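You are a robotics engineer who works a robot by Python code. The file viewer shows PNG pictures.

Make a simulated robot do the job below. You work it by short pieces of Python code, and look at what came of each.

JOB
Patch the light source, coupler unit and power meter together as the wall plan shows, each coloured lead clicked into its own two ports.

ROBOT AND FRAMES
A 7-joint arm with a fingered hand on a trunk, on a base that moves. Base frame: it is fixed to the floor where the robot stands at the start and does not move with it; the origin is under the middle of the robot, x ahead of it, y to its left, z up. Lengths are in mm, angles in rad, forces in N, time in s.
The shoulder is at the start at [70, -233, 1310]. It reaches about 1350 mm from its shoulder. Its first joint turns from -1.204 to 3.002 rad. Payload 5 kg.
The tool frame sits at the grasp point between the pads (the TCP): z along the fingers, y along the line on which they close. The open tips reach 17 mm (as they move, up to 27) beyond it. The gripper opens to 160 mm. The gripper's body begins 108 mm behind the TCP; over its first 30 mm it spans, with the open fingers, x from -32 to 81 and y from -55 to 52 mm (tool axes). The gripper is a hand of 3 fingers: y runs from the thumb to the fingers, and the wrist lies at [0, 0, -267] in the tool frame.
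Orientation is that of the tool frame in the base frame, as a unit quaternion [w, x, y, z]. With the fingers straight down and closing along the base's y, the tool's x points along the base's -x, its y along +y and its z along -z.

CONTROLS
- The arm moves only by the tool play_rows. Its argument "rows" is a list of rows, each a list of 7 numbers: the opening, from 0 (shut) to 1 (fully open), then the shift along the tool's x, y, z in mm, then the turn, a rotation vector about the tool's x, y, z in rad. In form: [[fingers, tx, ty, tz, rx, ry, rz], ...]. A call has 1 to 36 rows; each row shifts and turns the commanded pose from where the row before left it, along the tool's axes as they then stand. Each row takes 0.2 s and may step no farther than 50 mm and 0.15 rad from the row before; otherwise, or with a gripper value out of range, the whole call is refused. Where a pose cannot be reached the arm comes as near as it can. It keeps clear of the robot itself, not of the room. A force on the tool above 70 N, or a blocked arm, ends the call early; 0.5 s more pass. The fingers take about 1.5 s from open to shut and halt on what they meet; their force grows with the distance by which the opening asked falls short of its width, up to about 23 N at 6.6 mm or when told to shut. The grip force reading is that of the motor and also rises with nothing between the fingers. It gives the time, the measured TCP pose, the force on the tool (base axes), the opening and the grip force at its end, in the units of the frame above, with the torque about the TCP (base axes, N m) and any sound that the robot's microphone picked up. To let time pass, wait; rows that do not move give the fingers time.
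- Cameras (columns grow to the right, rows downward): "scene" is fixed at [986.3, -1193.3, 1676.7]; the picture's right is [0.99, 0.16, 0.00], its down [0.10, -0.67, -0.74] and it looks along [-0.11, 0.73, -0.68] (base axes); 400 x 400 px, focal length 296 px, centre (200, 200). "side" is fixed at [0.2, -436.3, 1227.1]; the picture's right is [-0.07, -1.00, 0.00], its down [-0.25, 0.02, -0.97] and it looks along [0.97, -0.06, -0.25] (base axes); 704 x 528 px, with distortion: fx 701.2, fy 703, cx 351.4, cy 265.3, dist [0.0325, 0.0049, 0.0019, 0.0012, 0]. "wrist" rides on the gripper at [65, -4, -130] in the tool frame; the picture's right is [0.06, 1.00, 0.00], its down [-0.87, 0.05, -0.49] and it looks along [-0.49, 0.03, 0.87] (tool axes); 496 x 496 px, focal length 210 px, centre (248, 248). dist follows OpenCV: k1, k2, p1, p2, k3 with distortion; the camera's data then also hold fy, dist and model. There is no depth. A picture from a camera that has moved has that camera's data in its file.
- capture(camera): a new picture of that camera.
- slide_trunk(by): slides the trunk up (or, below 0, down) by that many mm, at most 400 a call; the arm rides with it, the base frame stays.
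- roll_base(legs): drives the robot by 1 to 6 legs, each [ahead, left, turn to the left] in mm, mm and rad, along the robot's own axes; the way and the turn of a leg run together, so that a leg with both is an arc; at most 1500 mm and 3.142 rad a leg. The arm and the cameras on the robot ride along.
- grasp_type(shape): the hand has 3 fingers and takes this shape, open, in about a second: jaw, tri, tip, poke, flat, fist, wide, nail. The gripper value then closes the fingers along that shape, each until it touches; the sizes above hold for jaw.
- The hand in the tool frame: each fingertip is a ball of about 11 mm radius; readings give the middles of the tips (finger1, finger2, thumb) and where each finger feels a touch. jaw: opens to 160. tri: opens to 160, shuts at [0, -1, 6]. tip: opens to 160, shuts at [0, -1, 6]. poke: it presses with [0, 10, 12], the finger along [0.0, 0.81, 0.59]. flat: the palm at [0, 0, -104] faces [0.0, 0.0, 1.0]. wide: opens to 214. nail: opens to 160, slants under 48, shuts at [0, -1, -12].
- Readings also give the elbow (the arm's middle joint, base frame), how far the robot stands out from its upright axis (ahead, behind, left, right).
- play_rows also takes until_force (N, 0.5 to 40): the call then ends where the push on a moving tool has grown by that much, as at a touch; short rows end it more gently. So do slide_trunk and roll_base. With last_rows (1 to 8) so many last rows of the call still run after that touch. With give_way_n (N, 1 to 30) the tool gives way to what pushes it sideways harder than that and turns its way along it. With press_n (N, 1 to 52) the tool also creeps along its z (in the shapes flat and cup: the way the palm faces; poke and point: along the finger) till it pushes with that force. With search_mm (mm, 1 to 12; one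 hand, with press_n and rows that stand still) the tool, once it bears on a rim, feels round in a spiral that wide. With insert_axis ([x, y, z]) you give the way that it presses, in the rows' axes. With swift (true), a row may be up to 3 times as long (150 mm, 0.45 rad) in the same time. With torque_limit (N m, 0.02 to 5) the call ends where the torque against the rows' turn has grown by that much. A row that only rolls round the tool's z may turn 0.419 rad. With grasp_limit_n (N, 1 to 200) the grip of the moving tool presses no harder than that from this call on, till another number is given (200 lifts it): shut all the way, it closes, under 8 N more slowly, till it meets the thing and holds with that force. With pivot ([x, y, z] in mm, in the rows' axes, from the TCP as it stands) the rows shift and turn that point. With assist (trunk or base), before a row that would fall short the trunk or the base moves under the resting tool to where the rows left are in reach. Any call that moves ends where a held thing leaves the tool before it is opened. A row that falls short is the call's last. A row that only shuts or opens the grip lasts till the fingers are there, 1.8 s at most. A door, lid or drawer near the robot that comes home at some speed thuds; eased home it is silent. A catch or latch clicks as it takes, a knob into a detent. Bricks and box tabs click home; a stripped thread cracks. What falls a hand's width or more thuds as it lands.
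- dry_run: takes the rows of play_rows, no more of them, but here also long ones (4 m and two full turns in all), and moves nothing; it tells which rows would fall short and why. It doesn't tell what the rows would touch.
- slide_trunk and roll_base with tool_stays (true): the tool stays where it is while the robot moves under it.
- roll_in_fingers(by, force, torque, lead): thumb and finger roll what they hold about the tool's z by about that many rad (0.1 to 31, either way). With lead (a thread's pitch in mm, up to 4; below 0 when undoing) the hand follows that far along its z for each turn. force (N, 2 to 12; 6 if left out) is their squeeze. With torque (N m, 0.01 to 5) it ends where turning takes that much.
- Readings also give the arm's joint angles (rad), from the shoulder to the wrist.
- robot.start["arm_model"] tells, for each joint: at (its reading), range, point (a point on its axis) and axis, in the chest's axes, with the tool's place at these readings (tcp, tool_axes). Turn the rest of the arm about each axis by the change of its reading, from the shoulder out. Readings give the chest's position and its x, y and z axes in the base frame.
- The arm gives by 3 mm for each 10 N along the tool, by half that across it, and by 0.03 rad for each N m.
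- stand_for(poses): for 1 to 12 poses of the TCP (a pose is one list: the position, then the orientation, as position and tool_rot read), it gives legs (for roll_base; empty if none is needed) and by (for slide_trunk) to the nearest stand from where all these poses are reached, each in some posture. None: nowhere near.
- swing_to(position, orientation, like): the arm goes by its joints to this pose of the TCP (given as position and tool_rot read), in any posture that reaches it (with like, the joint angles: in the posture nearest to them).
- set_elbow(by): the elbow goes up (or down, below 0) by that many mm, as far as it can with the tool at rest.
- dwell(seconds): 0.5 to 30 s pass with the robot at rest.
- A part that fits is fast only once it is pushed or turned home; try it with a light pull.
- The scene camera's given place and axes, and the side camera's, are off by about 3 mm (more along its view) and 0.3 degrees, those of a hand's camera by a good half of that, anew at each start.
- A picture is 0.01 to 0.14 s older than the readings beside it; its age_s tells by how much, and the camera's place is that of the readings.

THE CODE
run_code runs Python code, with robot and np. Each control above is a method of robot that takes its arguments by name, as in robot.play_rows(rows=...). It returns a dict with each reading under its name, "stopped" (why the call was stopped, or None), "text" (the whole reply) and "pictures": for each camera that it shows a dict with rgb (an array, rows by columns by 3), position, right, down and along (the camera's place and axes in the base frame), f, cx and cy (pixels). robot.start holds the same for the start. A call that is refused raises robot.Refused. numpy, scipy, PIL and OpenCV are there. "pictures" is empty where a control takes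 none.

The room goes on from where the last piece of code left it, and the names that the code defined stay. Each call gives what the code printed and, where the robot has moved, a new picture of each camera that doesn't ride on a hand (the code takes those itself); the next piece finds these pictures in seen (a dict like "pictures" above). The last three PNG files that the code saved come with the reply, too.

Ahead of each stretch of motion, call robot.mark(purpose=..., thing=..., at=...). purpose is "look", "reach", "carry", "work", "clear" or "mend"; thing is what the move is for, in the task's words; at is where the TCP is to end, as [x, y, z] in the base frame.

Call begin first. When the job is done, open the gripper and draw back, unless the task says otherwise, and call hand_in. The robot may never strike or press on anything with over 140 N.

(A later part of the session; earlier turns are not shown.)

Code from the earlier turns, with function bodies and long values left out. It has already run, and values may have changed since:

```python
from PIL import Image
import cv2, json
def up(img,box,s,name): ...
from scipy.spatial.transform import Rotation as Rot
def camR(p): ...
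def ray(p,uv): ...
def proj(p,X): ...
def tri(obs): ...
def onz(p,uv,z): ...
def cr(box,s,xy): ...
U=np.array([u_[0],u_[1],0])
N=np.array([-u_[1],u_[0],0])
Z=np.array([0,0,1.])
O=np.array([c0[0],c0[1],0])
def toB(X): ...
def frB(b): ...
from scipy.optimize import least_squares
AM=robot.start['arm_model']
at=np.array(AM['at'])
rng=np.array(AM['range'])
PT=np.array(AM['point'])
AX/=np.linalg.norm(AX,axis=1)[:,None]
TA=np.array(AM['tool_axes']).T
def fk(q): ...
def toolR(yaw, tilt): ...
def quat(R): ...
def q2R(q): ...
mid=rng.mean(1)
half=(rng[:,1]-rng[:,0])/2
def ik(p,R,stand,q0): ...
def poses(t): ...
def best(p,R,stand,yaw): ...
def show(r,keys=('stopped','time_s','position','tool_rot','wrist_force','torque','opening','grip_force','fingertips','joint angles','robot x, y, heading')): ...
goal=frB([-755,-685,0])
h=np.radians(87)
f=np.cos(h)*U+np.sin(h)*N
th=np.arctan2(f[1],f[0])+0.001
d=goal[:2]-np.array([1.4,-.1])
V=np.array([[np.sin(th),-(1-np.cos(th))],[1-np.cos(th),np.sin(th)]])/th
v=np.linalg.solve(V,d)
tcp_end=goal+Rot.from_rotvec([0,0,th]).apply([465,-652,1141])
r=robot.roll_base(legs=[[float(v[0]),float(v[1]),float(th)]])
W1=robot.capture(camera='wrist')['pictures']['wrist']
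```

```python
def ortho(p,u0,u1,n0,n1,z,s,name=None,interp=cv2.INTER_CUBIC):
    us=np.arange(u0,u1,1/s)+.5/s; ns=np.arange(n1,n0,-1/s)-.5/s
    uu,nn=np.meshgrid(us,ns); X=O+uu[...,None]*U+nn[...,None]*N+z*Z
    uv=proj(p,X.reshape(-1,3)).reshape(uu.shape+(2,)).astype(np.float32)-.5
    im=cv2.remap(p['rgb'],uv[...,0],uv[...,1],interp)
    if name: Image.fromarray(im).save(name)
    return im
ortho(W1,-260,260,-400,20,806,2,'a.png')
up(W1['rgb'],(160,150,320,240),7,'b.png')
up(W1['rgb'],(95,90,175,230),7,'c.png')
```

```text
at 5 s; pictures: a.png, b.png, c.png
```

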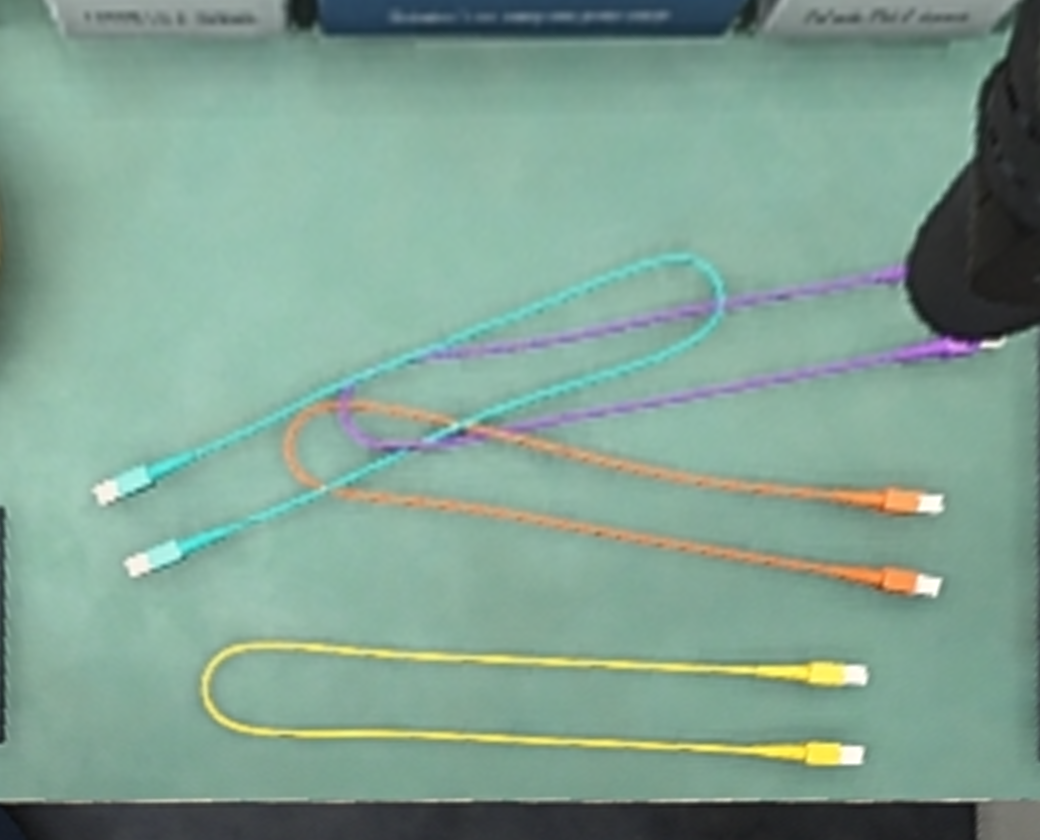

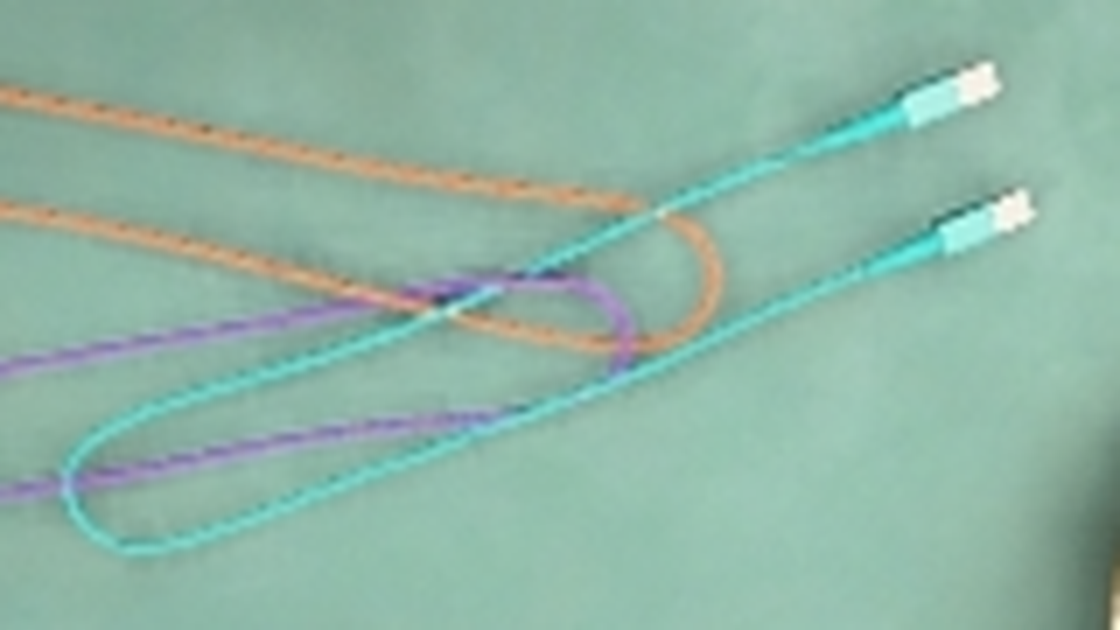

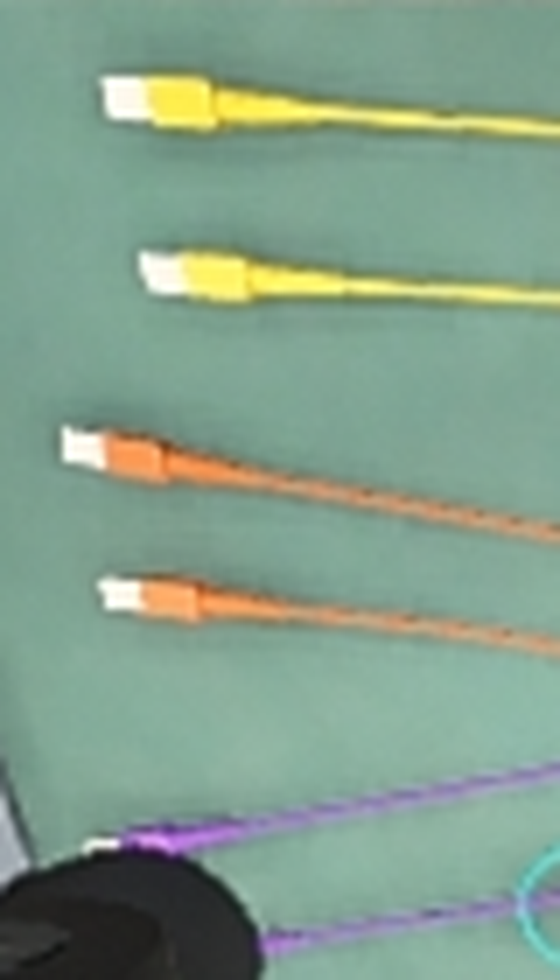

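```python
from scipy.spatial.transform import Slerp
from scipy.interpolate import PchipInterpolator
last={'r':r}
def cur():
    r=last['r']; return np.array(r['position'],float),q2R(r['tool_rot'])
def rows_from(p,R,seq):
    rows=[]
    for (g,p1,R1) in seq:
        t=R.T@(p1-p); rv=Rot.from_matrix(R.T@R1).as_rotvec()
        rows.append([float(np.clip(g,0,1))]+[float(x) for x in t]+[float(x) for x in rv]); p,R=p1,R1
    return rows
def path(way,g0,vmax=38,wmax=0.125,start=None,ease=True):
    # way: list of (pos, R, opening); smooth curve through them
    p,R=start if start else cur()
    P=[p]+[np.array(w[0],float) for w in way]; Rs=[R]+[w[1] for w in way]; G=[g0]+[w[2] for w in way]
    cost=[max(np.linalg.norm(P[i+1]-P[i])/vmax,Rot.from_matrix(Rs[i].T@Rs[i+1]).magnitude()/wmax,1e-3) for i in range(len(way))]
    s=np.r_[0,np.cumsum(cost)]
    fp=PchipInterpolator(s,np.array(P)); fr=Slerp(s,Rot.from_matrix(np.array(Rs)))
    n=int(np.ceil(s[-1]))+(1 if ease and s[-1]>1.5 else 0)
    while True:
        v=np.ones(n)
        if ease and n>2: v[0]=v[-1]=.5
        ss=np.minimum(np.cumsum(v)/v.sum()*s[-1],s[-1])
        seq=[(np.interp(x,s,G),fp(x),fr(x).as_matrix()) for x in ss]
        rows=rows_from(p,R,seq); A=np.array(rows)
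        if np.linalg.norm(A[:,1:4],axis=1).max()<49 and np.linalg.norm(A[:,4:],axis=1).max()<.148: return rows
        n+=1
def play(rows,quiet=False,**k):
    r=robot.play_rows(rows=rows,**k); last['r']=r; last['g']=rows[-1][0]
    if not quiet: show(r)
    return r
def L(x): return [float(v) for v in x]
def wrist(): return robot.capture(camera='wrist')['pictures']['wrist']
robot.mark(purpose='reach',thing='purple lead, first plug',at=L(frB([212,-116,806])))
r=robot.grasp_type(shape='nail'); last['r']=r; show(r)
rows=path([(frB([50,-150,950]),toolR(62,18),0.2)],1.0)
print(len(rows)); print(robot.dry_run(rows=rows)['text'])
r=play(rows); print(r['text'])
W2=wrist(); up(W2['rgb'],(0,0,496,496),2,'a.png')
```

```text
stopped None | time_s 5.8 | position [872.8, -435.7, 1140.7] | tool_rot [-0.001, -0.328, 0.945, 0.0] | wrist_force [0.8, -0.1, 0.2] | torque [-0.02, 0.02, -0.02] | opening 160.1 | grip_force 0.0 | fingertips [[15.2, 90.3, 6.6], [-14.3, 89.7, 6.2], [-0.1, -92.2, 5.4]] | joint angles [0.239, 1.911, -0.337, 2.136, -1.323, 0.23, 0.497] | robot x, y, heading [101.3, -216.9, 0.67] | 
  bench [ -82.74 -253.52 1140.7 ]
8
every row is in reach
fingertips at the last pose, as now bent (base frame): [[1003.0, -381.0, 942.0], [1031.0, -375.0, 952.0], [1060.0, -555.0, 948.0]]
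stopped None | time_s 8.6 | position [1037.6, -466.7, 949.9] | tool_rot [0.156, -0.118, 0.981, 0.018] | wrist_force [0.0, 0.5, 0.0] | torque [0.02, 0.01, 0.03] | opening 31.9 | grip_force 0.2 | fingertips [[15.5, 24.9, -12.2], [-15.0, 24.7, -12.5], [0.1, -31.2, -11.2]] | joint angles [0.188, 1.702, -0.597, 1.859, -0.894, -0.19, 0.648] | robot x, y, heading [101.3, -216.9, 0.67] | 
  bench [  49.52 -150.44  949.9 ]
time_s: 8.6
position: [1037.6, -466.7, 949.9]
tool_rot: [0.156, -0.118, 0.981, 0.018]
wrist_force: [0.0, 0.5, 0.0]
torque: [0.02, 0.01, 0.03]
opening: 31.9
grip_force: 0.2
shape: nail
fingertips: [[15.5, 24.9, -12.2], [-15.0, 24.7, -12.5], [0.1, -31.2, -11.2]]
joint angles: [0.188, 1.702, -0.597, 1.859, -0.894, -0.19, 0.648]
elbow: [663.1, -779.9, 1478.4]
joints allow a turn about the tool's z of: [2.269, -4.189]
trunk travel left (down, up): [-809.0, 131.0]
robot x, y, heading: [101.3, -216.9, 0.67]
stands out: [622.0, 280.0, 280.0, 880.0]
chest position: [110.8, -222.4, 1418.9]
chest axes: [[0.7832, 0.6218, -0.0021], [-0.6218, 0.7832, 0.0066], [0.0057, -0.0039, 1.0]]
at 9 s; pictures: scene, side, a.png
```

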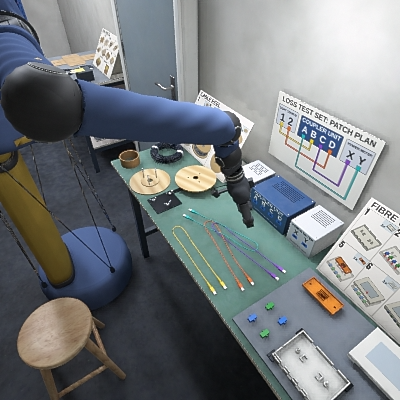

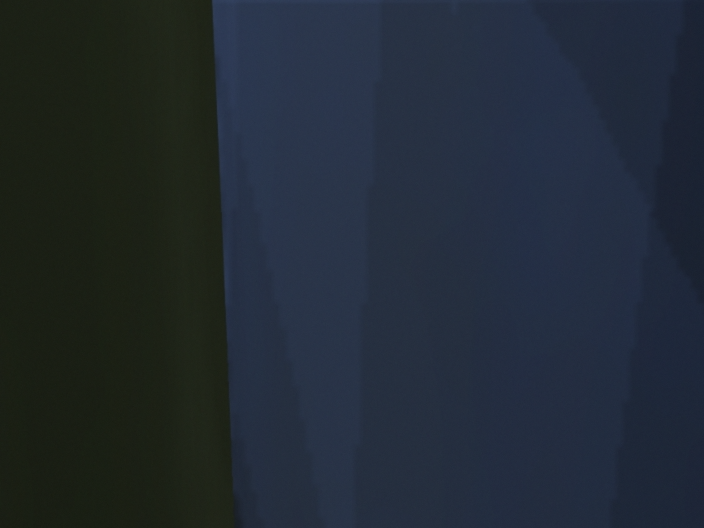

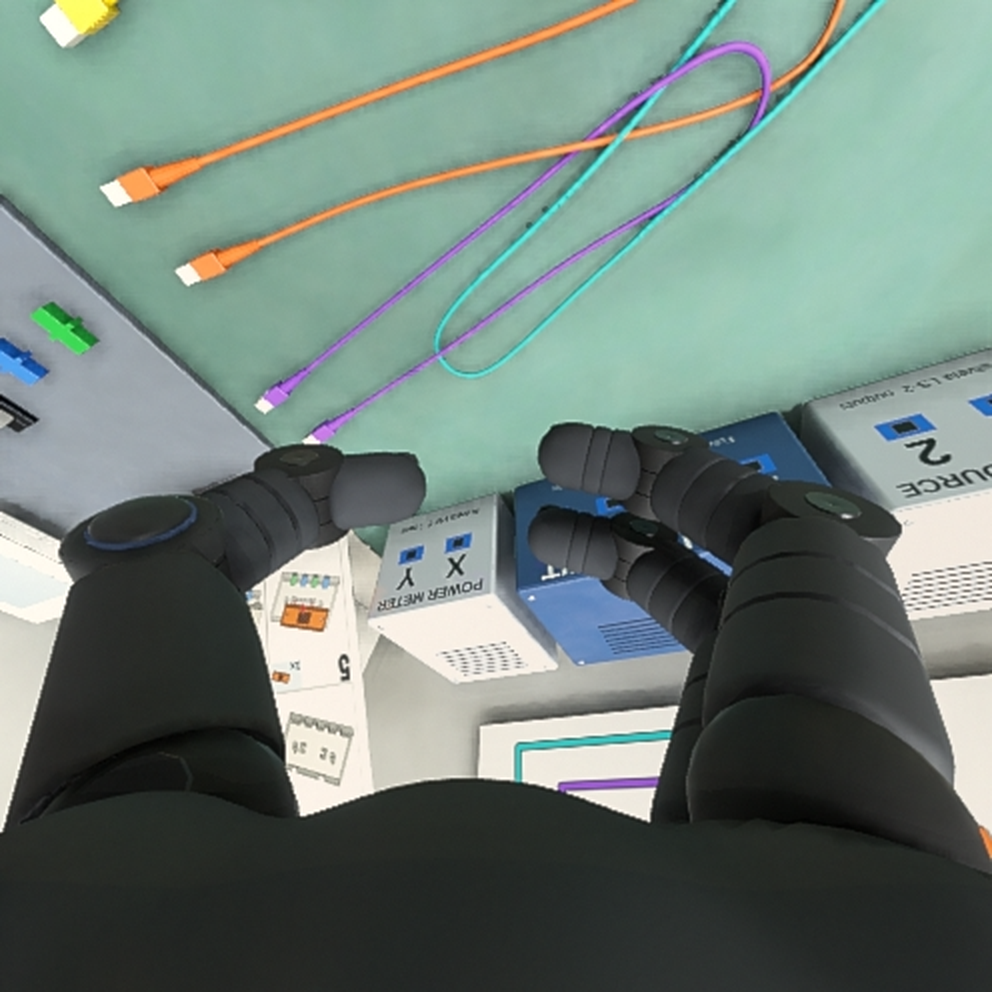

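```python
up(W2['rgb'],(120,190,400,320),4,'a.png')
up(W2['rgb'],(10,0,180,230),5,'b.png')
def face(p,u0,u1,z0,z1,n,s,name=None):
    us=np.arange(u0,u1,1/s)+.5/s; zs=np.arange(z1,z0,-1/s)-.5/s
    uu,zz=np.meshgrid(us,zs); X=O+uu[...,None]*U+n*N+zz[...,None]*Z
    uv=proj(p,X.reshape(-1,3)).reshape(uu.shape+(2,)).astype(np.float32)-.5
    im=cv2.remap(p['rgb'],uv[...,0],uv[...,1],cv2.INTER_CUBIC)
    if name: Image.fromarray(im).save(name)
    return im
A=Image.new('RGB',(1200,1000))
A.paste(Image.fromarray(W2['rgb']).crop((425,190,496,235)).resize((71*12,45*12),Image.LANCZOS),(0,0))
A.paste(Image.fromarray(W2['rgb']).crop((190,258,245,290)).resize((55*14,32*14),Image.LANCZOS),(0,545))
A.save('c.png')
```

```text
at 9 s; pictures: a.png, b.png, c.png
```

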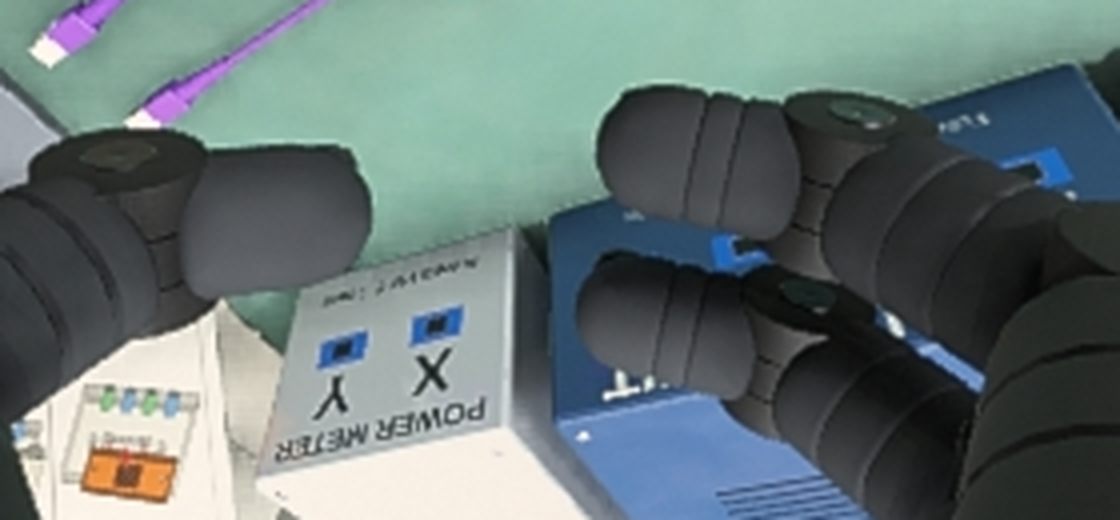

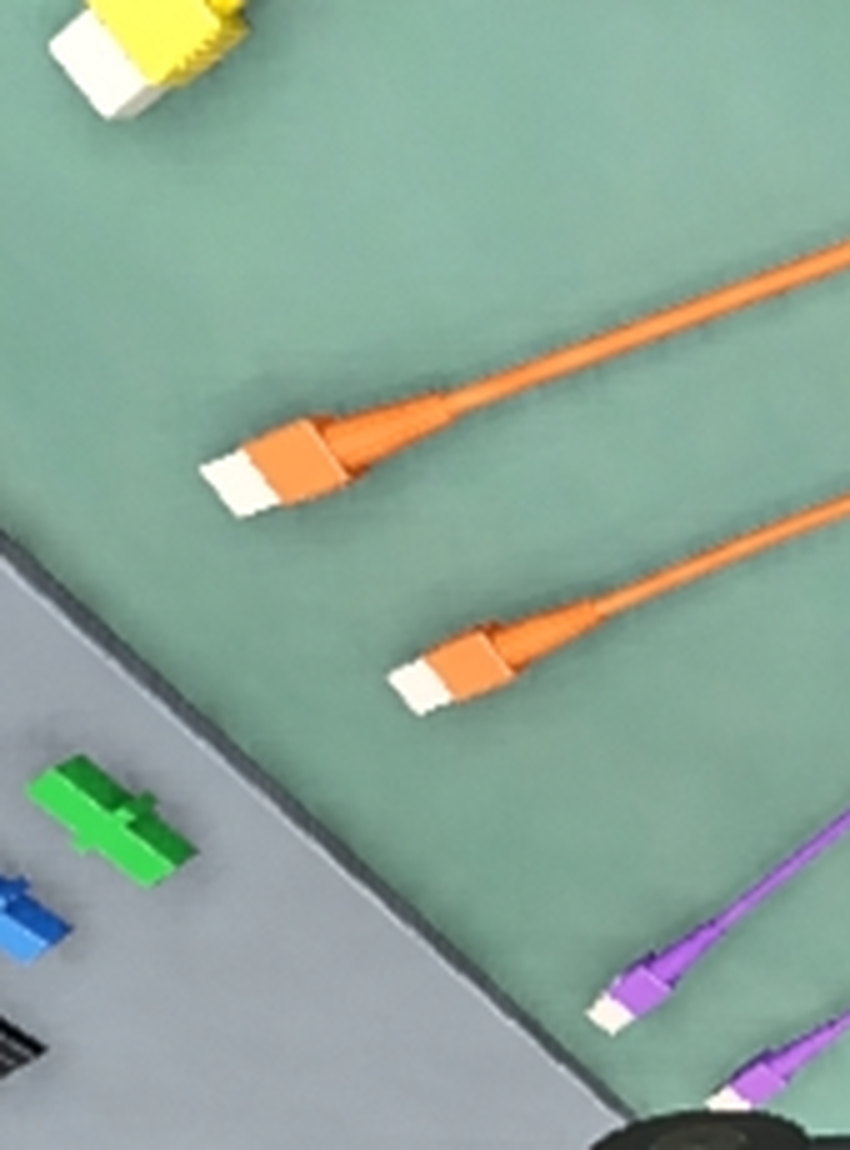

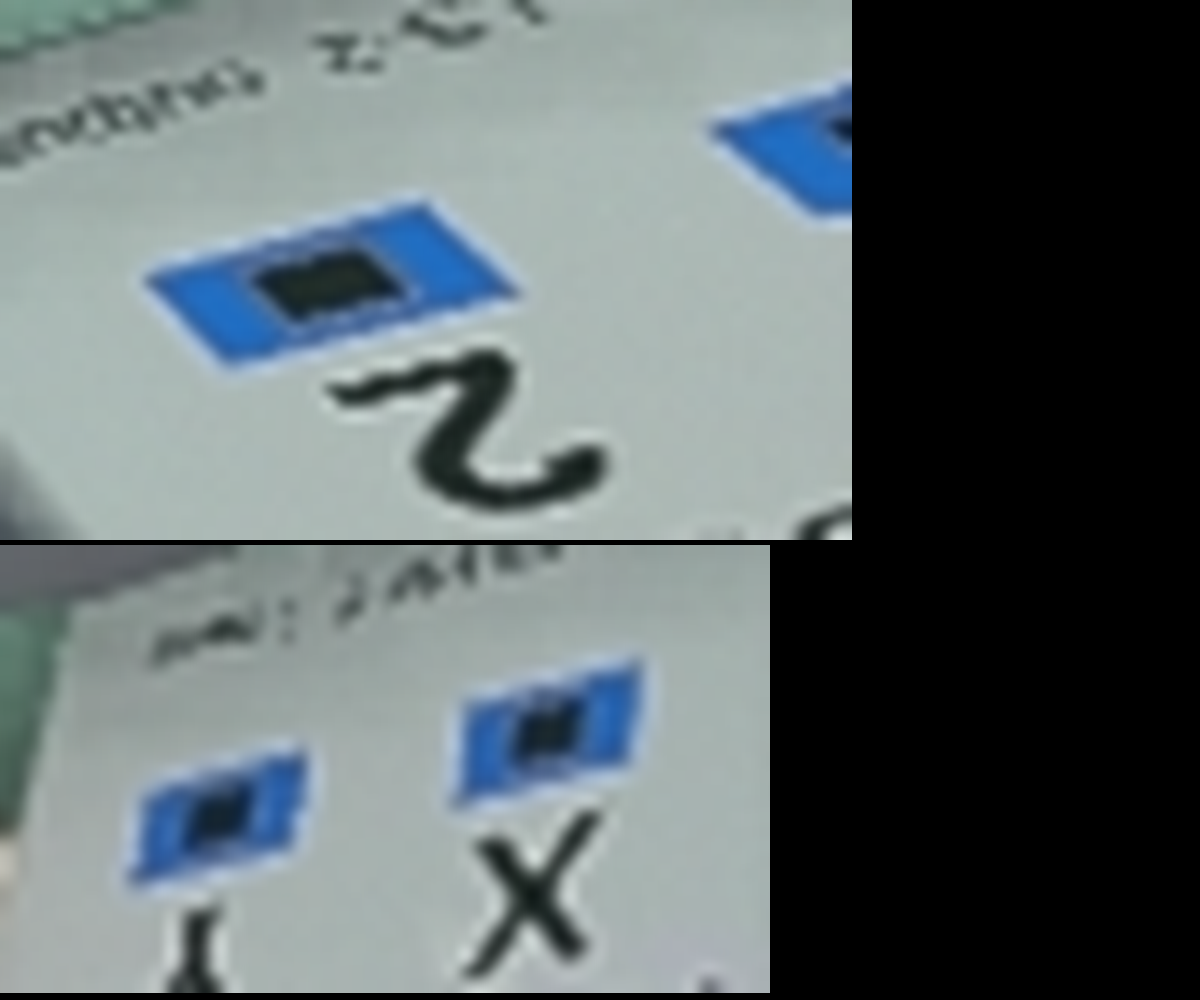

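```python
def grid(im,x0,y1,s,step=10):
    im=im.copy()
    h,w_=im.shape[:2]
    for x in np.arange(np.ceil(x0/step)*step,x0+w_/s,step):
        c=int(round((x-x0)*s)); cv2.line(im,(c,0),(c,12),(255,0,0),1); cv2.putText(im,f'{x:.0f}',(c+2,24),0,.4,(255,0,0),1)
        for y in np.arange(np.floor(y1/step)*step,y1-h/s,-step): cv2.circle(im,(c,int(round((y1-y)*s))),1,(255,0,0),-1)
    for y in np.arange(np.floor(y1/step)*step,y1-h/s,-step):
        c=int(round((y1-y)*s)); cv2.line(im,(0,c),(12,c),(255,0,0),1); cv2.putText(im,f'{y:.0f}',(14,c+4),0,.4,(255,0,0),1)
    return im
Image.fromarray(grid(ortho(W2,130,230,-295,-220,811,11),130,-220,11)).save('a.png')
Image.fromarray(grid(face(W2,-215,-125,825,875,0,11),-215,875,11)).save('b.png')
# plug corners by two views
for nm,a,b in [('on body rear top far',(347,476),None)]: pass
pW=lambda xy: cr((10,0),5,xy)
for z in (808,810,812):
    print(z,[toB(onz(W2,pW(q),z))[:2] for q in [(200,468),(240,518),(244,447),(283,505),(308,419),(347,476)]])
# tool-frame camera
def toolcam(W,r):
    p=np.array(r['position']);R=q2R(r['tool_rot'])
    d=dict(W); d['position']=R.T@(W['position']-p)
    for k in('right','down','along'): d[k]=R.T@W[k]
    return d
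TC=toolcam(W2,last['r']); print({k:v for k,v in TC.items() if k!='rgb'})
print(proj(TC,last['r']['fingertips'])*2)
def onx(p,uv,x):
    o,d=ray(p,uv); return o+d*(x-o[0])/d[0]
print('finger1 joints',[onx(TC,np.array(q)/2,15+13) for q in [(670,438),(832,505)]])
print('finger2 joint',onx(TC,np.array((642,527))/2,-15+13))
print('thumb joints',[onx(TC,np.array(q)/2,14) for q in [(298,457),(140,517)]])
im=cv2.resize(W2['rgb'],None,fx=2,fy=2,interpolation=cv2.INTER_CUBIC)
for t in last['r']['fingertips']:
    c=proj(TC,t)[0]*2; cv2.circle(im,(int(c[0]),int(c[1])),int(2*209.8*11/np.linalg.norm(t-TC['position'])),(255,255,0),1)
c=proj(TC,[0,0,0])[0]*2; cv2.drawMarker(im,(int(c[0]),int(c[1])),(255,0,0))
Image.fromarray(im[380:680,40:940]).resize((1350,450)).save('c.png')
```

```text
808 [array([ 205.77, -278.58]), array([ 207.06, -270.08]), array([ 194.35, -277.13]), array([ 196.81, -267.92]), array([ 178.64, -274.83]), array([ 180.37, -265.81])]
810 [array([ 204.14, -278.28]), array([ 205.41, -269.85]), array([ 192.81, -276.84]), array([ 195.25, -267.71]), array([ 177.22, -274.57]), array([ 178.94, -265.62])]
812 [array([ 202.5 , -277.99]), array([ 203.76, -269.63]), array([ 191.27, -276.56]), array([ 193.68, -267.5 ]), array([ 175.81, -274.3 ]), array([ 177.51, -265.43])]
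{'position': array([  64.94,   -2.57, -131.09]), 'right': array([ 0.06,  1.  , -0.  ]), 'down': array([-0.87,  0.05, -0.49]), 'along': array([-0.49,  0.03,  0.87]), 'f': 209.8, 'cx': 248.0, 'cy': 248.0, 'age_s': 0.034}
[[574.97 449.19]
 [560.72 531.87]
 [394.46 482.14]]
finger1 joints [array([ 28.  ,  44.05, -31.37]), array([ 28.  ,  63.99, -62.46])]
finger2 joint [ -2.   45.3 -27. ]
thumb joints [array([ 14.  , -53.83, -25.41]), array([ 14.  , -72.84, -57.93])]
at 9 s; pictures: a.png, b.png, c.png
```

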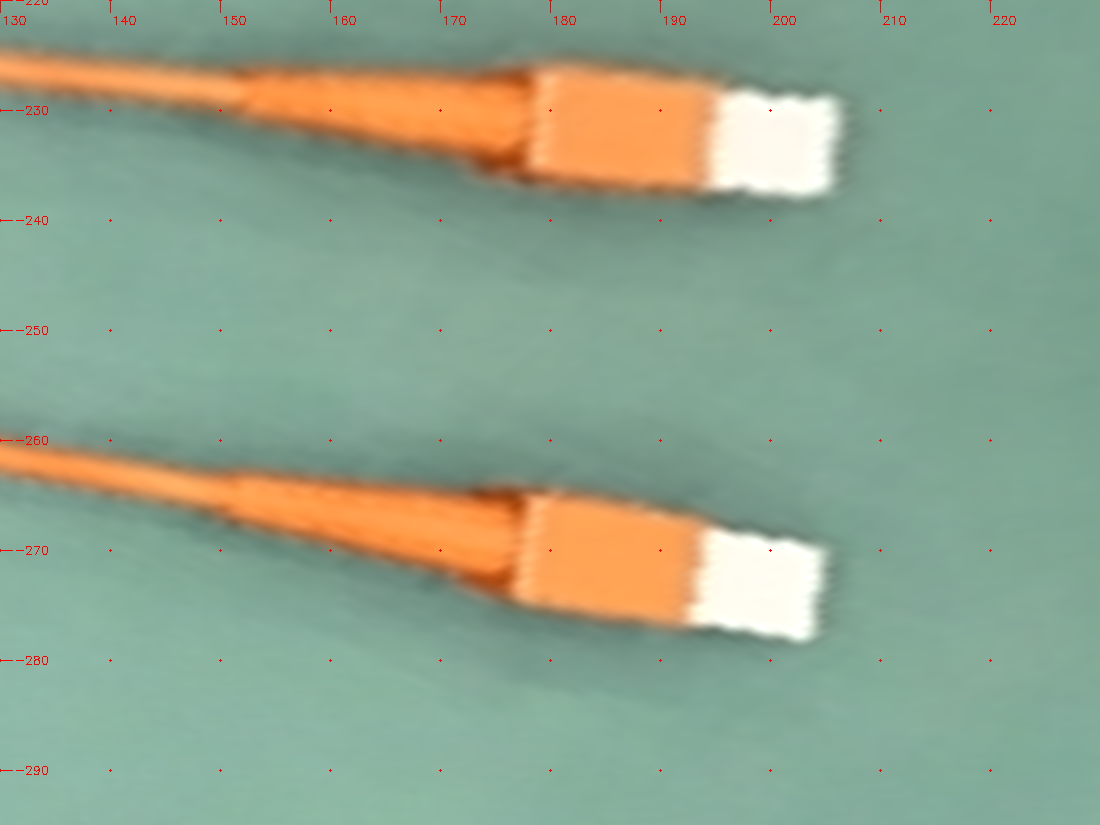

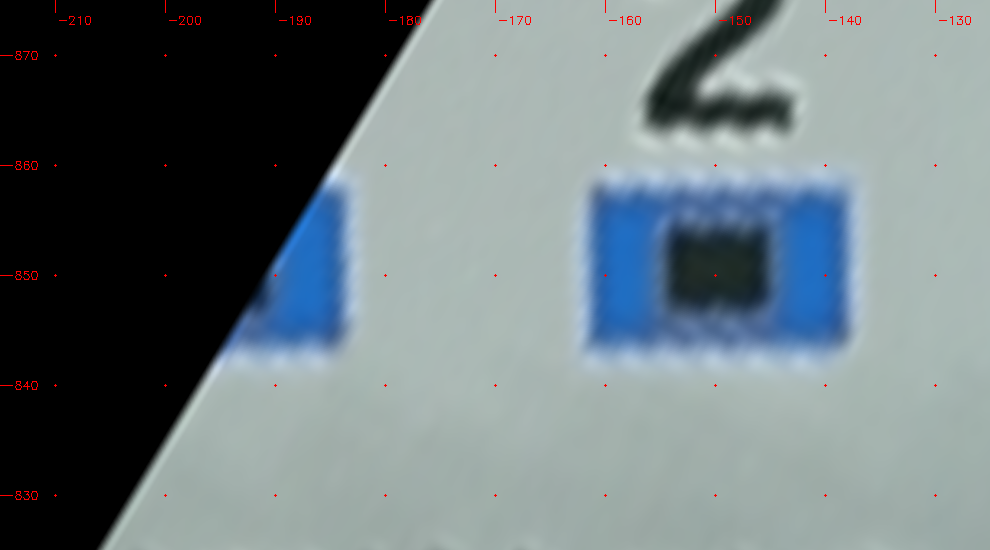

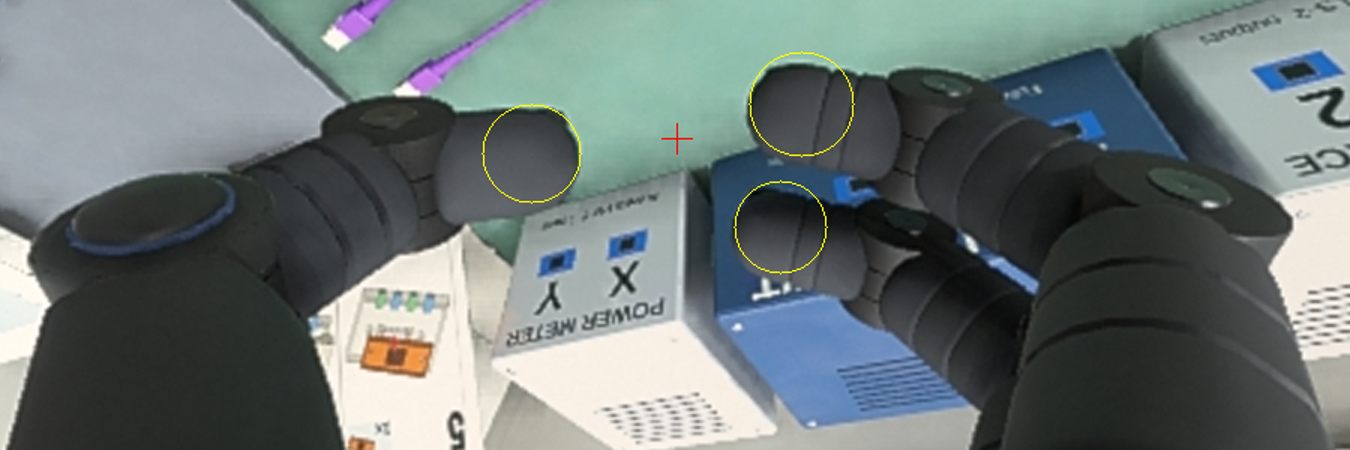

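```python
rows=path([(frB([150,-125,915]),toolR(32,5),0.17),(frB([193,-117,850]),toolR(17,0),0.15)],0.2)
print(len(rows)); print(robot.dry_run(rows=rows)['text'])
r=play(rows)
W3=wrist(); up(W3['rgb'],(0,0,496,496),2,'a.png')
Image.fromarray(grid(ortho(W3,150,250,-170,-90,810,10),150,-90,10)).save('b.png')
```

```text
8
every row is in reach
fingertips at the last pose, as now bent (base frame): [[1157.0, -522.0, 865.0], [1183.0, -538.0, 865.0], [1140.0, -578.0, 864.0]]
stopped None | time_s 10.8 | position [1157.1, -551.3, 851.9] | tool_rot [-0.002, 0.273, 0.962, 0.002] | wrist_force [0.0, 0.2, -1.5] | torque [-0.04, -0.01, 0.03] | opening 25.0 | grip_force 0.1 | fingertips [[15.6, 23.3, -10.6], [-15.2, 22.6, -10.9], [0.1, -24.1, -13.2]] | joint angles [0.73, 1.258, -0.787, 1.016, -1.415, -0.18, 0.873] | robot x, y, heading [101.3, -216.9, 0.672] | 
  bench [ 192.01 -116.78  851.9 ]
at 11 s; pictures: scene, side, a.png, b.png
```

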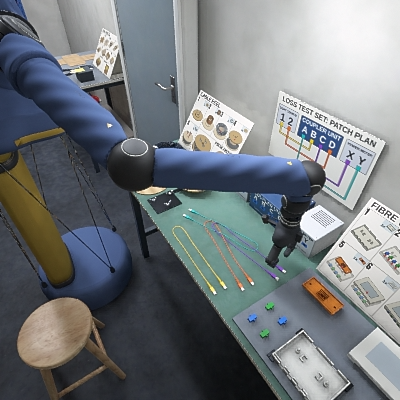

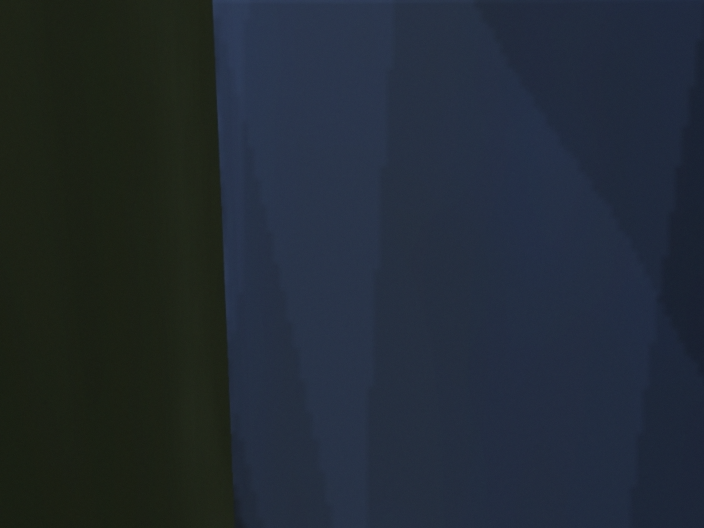

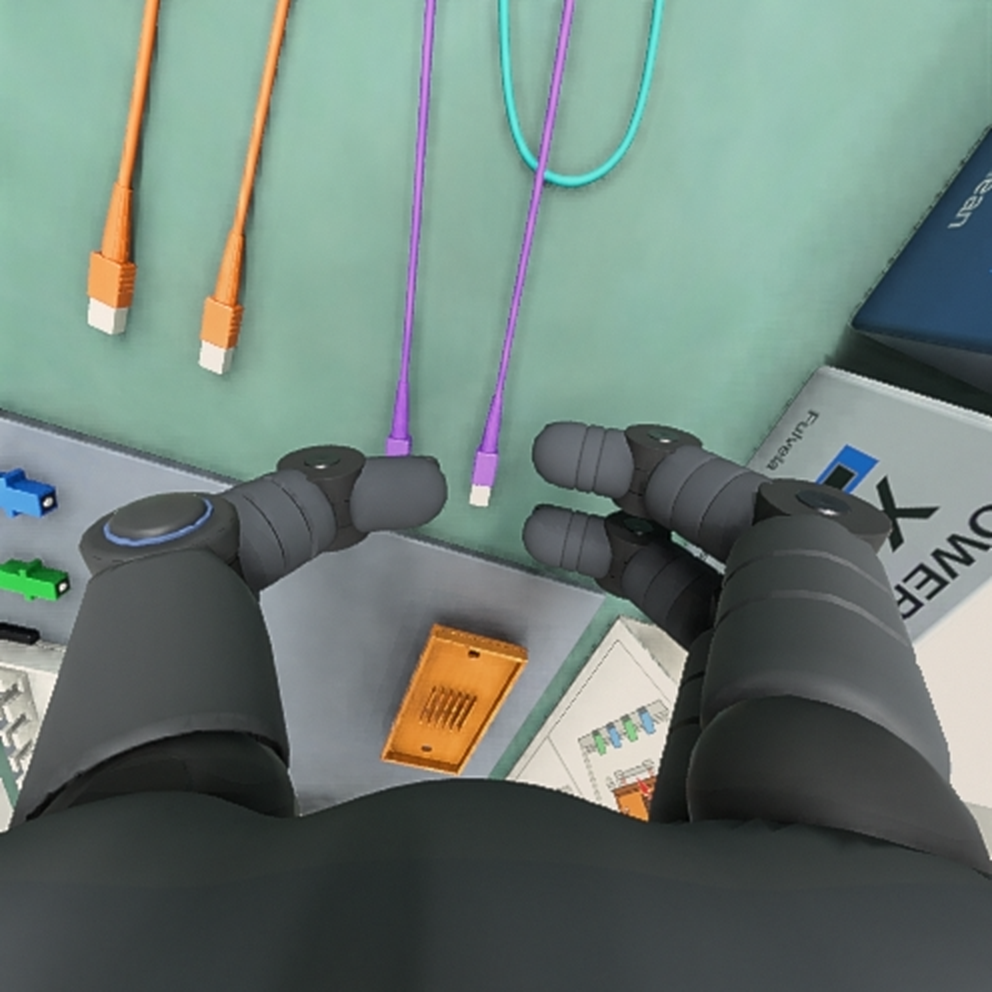

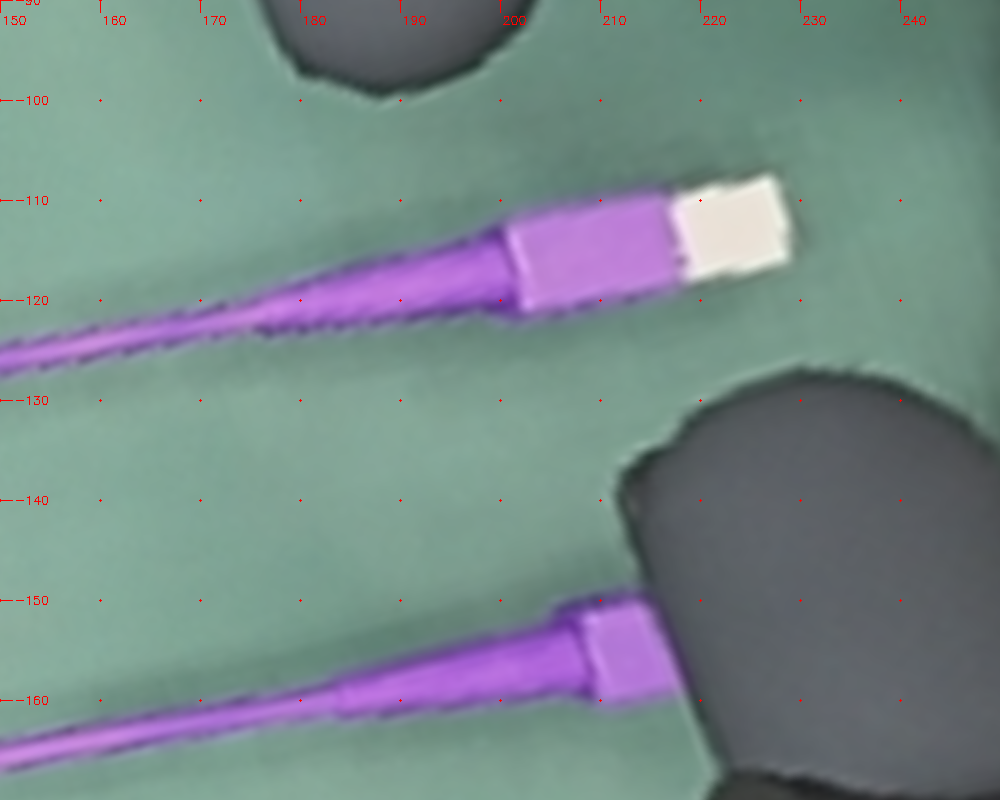

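```python
A=Image.new('RGB',(1300,900))
A.paste(Image.fromarray(W3['rgb']).crop((35,85,135,195)).resize((800,880),Image.BICUBIC),(0,0))
A.paste(Image.fromarray(W3['rgb']).crop((222,185,268,260)).resize((46*11,75*11),Image.BICUBIC),(800,0))
A.save('a.png')
Image.fromarray(grid(ortho(W3,130,230,-295,-220,811,11),130,-220,11)).save('b.png')
Image.fromarray(grid(ortho(W2,150,250,-170,-90,810,10),150,-90,10)).save('c.png')
print(toB(W2['position']),toB(W3['position']))
TC3=toolcam(W3,last['r']); print(TC3['position'])
```

```text
[   4.05 -242.2  1054.4 ] [ 130.55 -140.04  983.  ]
[  66.21   -4.03 -130.79]
at 11 s; pictures: a.png, b.png, c.png
```

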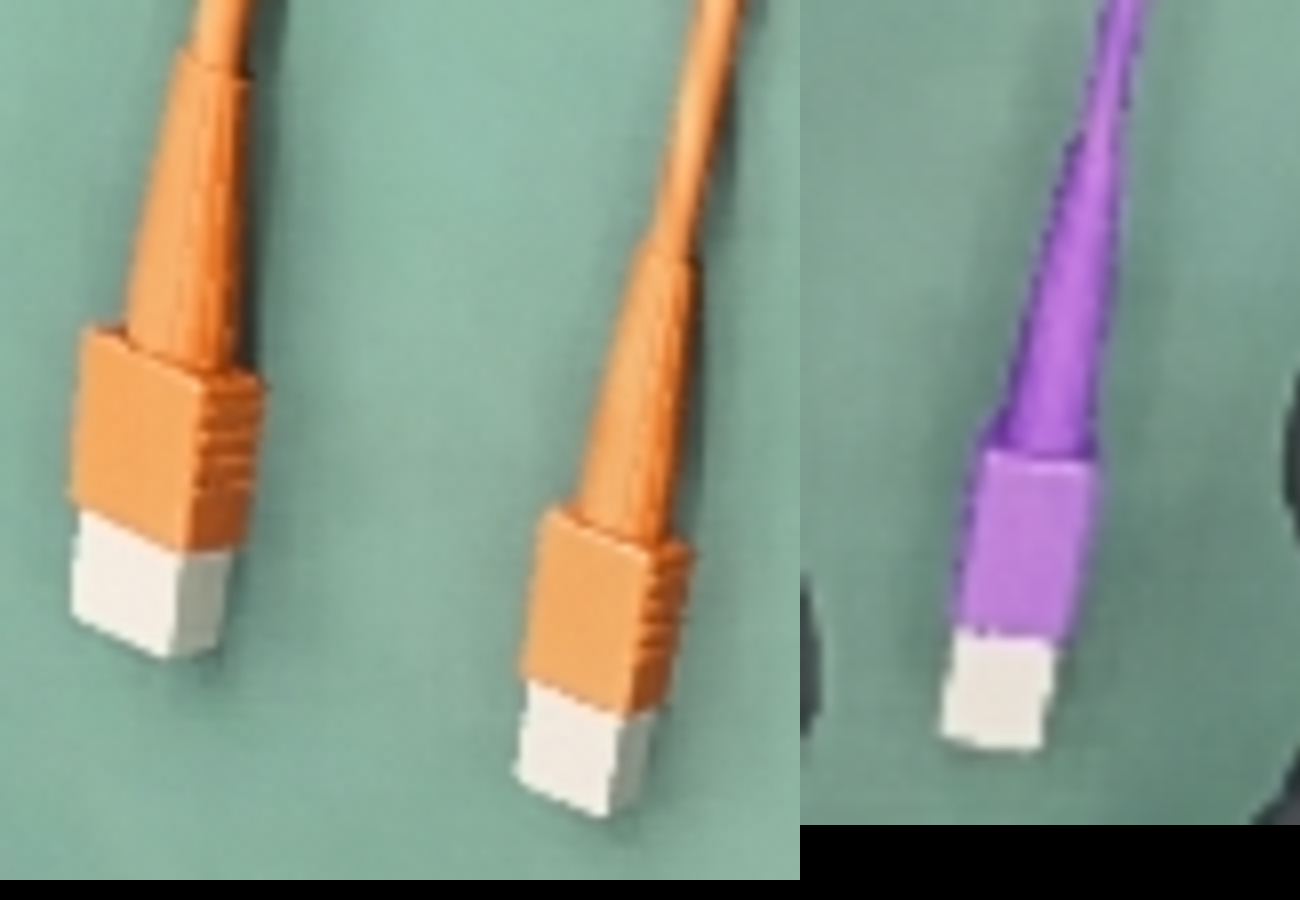

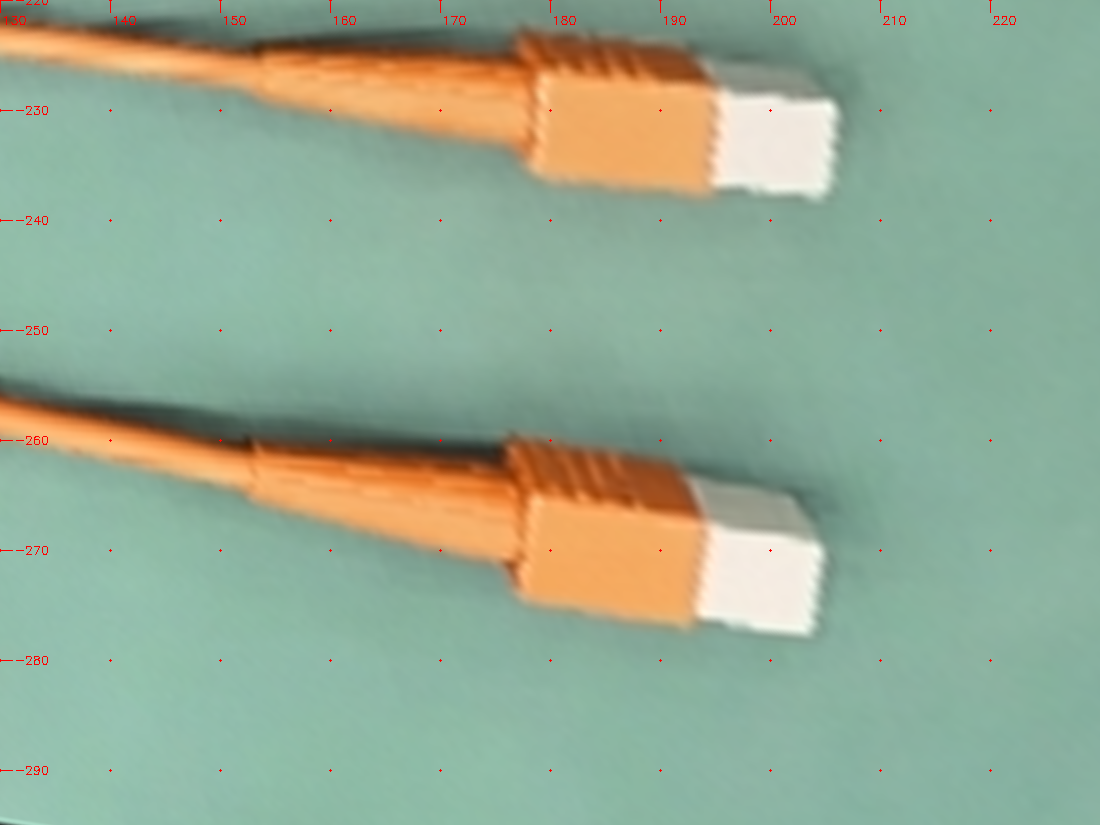

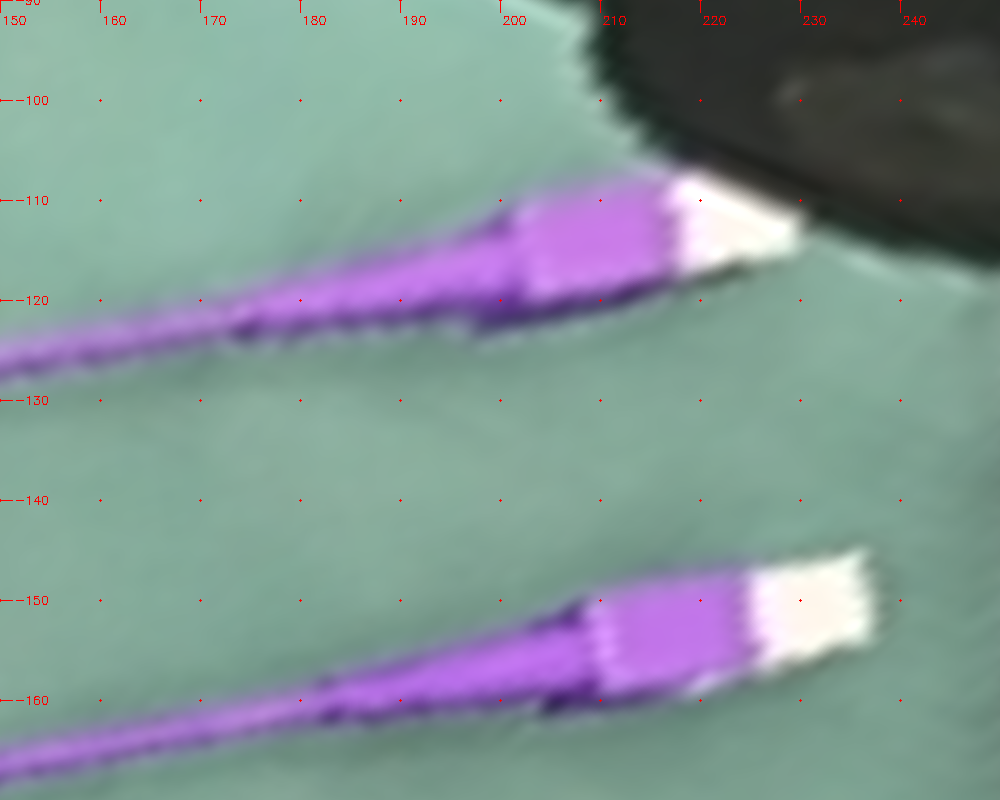

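```python
def still(g,n): return [[float(g),0,0,0,0,0,0] for _ in range(n)]
r=play(path([(frB([191.8,-116.7,808]),toolR(17.5,0),0.125)],0.15,vmax=20))
r=play(still(0.125,4),press_n=3); print(r['text'])
W4=wrist(); up(W4['rgb'],(160,170,340,320),6,'a.png')
```

```text
stopped None | time_s 12.8 | position [1157.2, -552.0, 808.8] | tool_rot [0.0, 0.269, 0.963, -0.002] | wrist_force [-0.4, 0.7, -0.2] | torque [-0.02, 0.0, 0.01] | opening 19.9 | grip_force 0.0 | fingertips [[15.2, 19.9, -11.8], [-14.3, 19.3, -11.3], [-0.3, -22.4, -13.1]] | joint angles [0.702, 1.22, -0.803, 0.967, -1.356, -0.187, 0.833] | robot x, y, heading [101.3, -216.9, 0.67] | 
  bench [ 192.6  -117.16  808.8 ]
stopped None | time_s 13.8 | position [1157.2, -552.0, 806.1] | tool_rot [0.0, 0.269, 0.963, -0.002] | wrist_force [-0.9, 0.0, 0.0] | torque [-0.03, -0.03, 0.0] | opening 19.9 | grip_force 0.1 | fingertips [[15.2, 19.9, -11.8], [-14.3, 19.3, -11.3], [-0.3, -22.4, -13.1]] | joint angles [0.7, 1.216, -0.805, 0.96, -1.353, -0.187, 0.829] | robot x, y, heading [101.3, -216.9, 0.67] | 
  bench [ 192.6  -117.16  806.1 ]
time_s: 13.8
position: [1157.2, -552.0, 806.1]
tool_rot: [0.0, 0.269, 0.963, -0.002]
wrist_force: [-0.9, 0.0, 0.0]
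mean force: [0.19, -0.13, -0.25]
torque: [-0.03, -0.03, 0.0]
opening: 19.9
grip_force: 0.1
shape: nail
fingertips: [[15.2, 19.9, -11.8], [-14.3, 19.3, -11.3], [-0.3, -22.4, -13.1]]
joint angles: [0.7, 1.216, -0.805, 0.96, -1.353, -0.187, 0.829]
elbow: [752.3, -655.8, 1269.2]
joints allow a turn about the tool's z of: [2.269, -4.014]
trunk travel left (down, up): [-809.0, 131.0]
robot x, y, heading: [101.3, -216.9, 0.67]
stands out: [706.0, 280.0, 280.0, 1005.0]
chest position: [111.5, -220.2, 1420.3]
chest axes: [[0.7832, 0.6218, -0.003], [-0.6218, 0.7832, 0.0071], [0.0068, -0.0037, 1.0]]
at 14 s; pictures: scene, side, a.png
```

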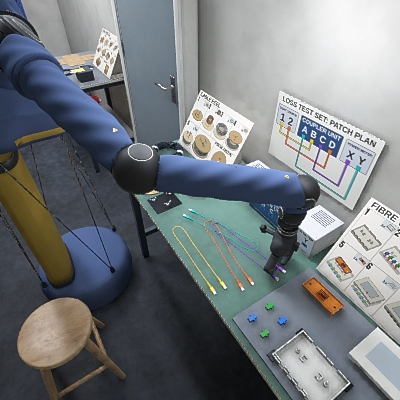

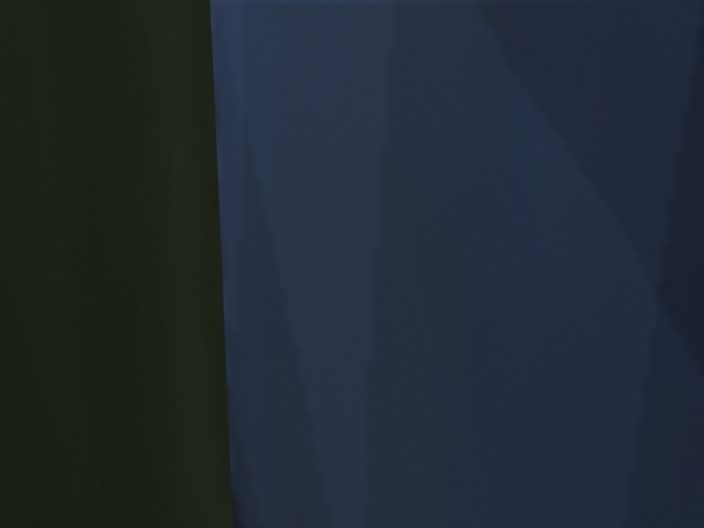

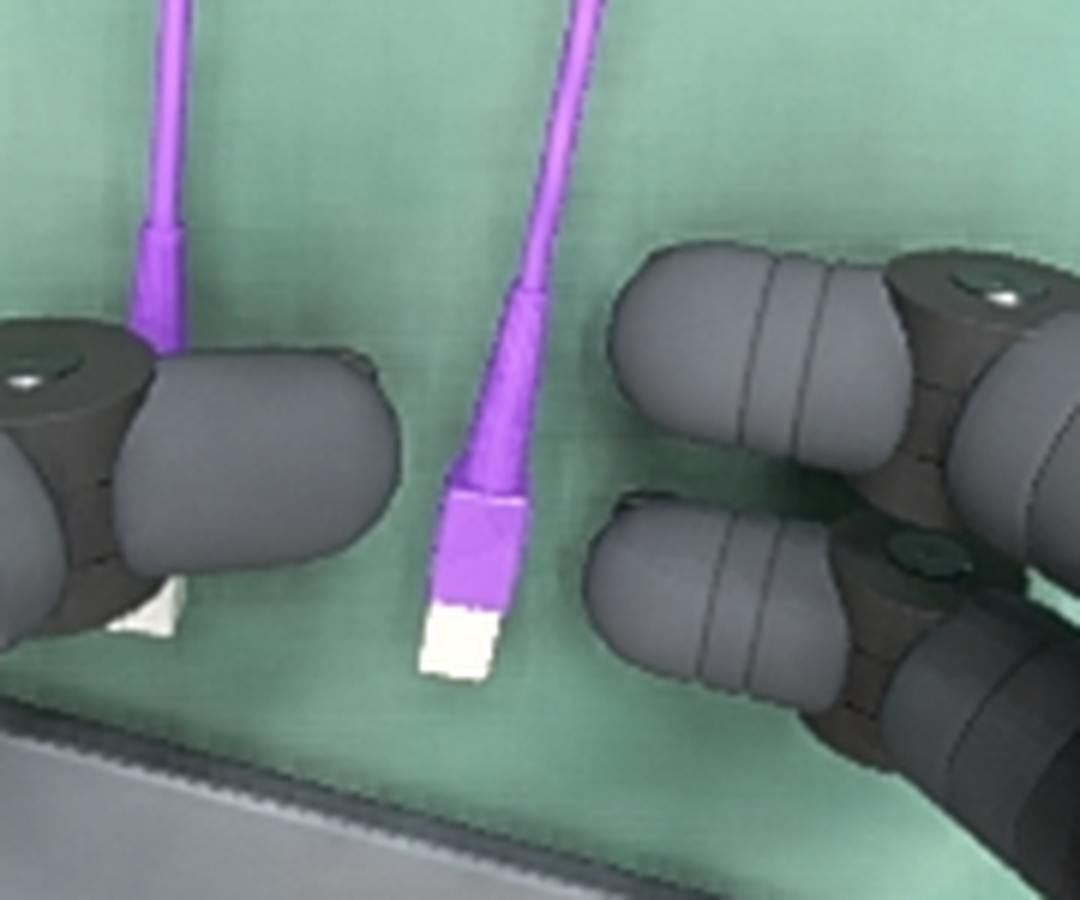

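```python
p4=lambda xy: cr((160,170),6,xy)
for q in [(428,599),(508,609),(447,490),(527,500),(419,671),(488,680)]: print(toB(onz(W4,p4(q),811)))
r=play(still(0.125,8),press_n=3); print(r['mean force'])
```

```text
[ 216.98 -120.13  811.  ]
[ 214.92 -110.6   811.  ]
[ 201.73 -122.95  811.  ]
[ 199.71 -113.91  811.  ]
[ 227.8  -117.68  811.  ]
[ 226.06 -109.15  811.  ]
stopped None | time_s 15.6 | position [1157.1, -550.9, 800.6] | tool_rot [0.0, 0.27, 0.963, -0.004] | wrist_force [-0.4, 0.3, 2.5] | torque [-0.08, 0.05, -0.05] | opening 19.9 | grip_force 0.0 | fingertips [[15.2, 19.9, -11.8], [-14.3, 19.3, -11.3], [-0.3, -22.4, -13.1]] | joint angles [0.7, 1.211, -0.808, 0.951, -1.349, -0.19, 0.826] | robot x, y, heading [101.3, -216.9, 0.67] | 
  bench [ 191.71 -116.51  800.6 ]
[-0.09, 0.2, 1.14]
at 16 s; pictures: scene, side
```

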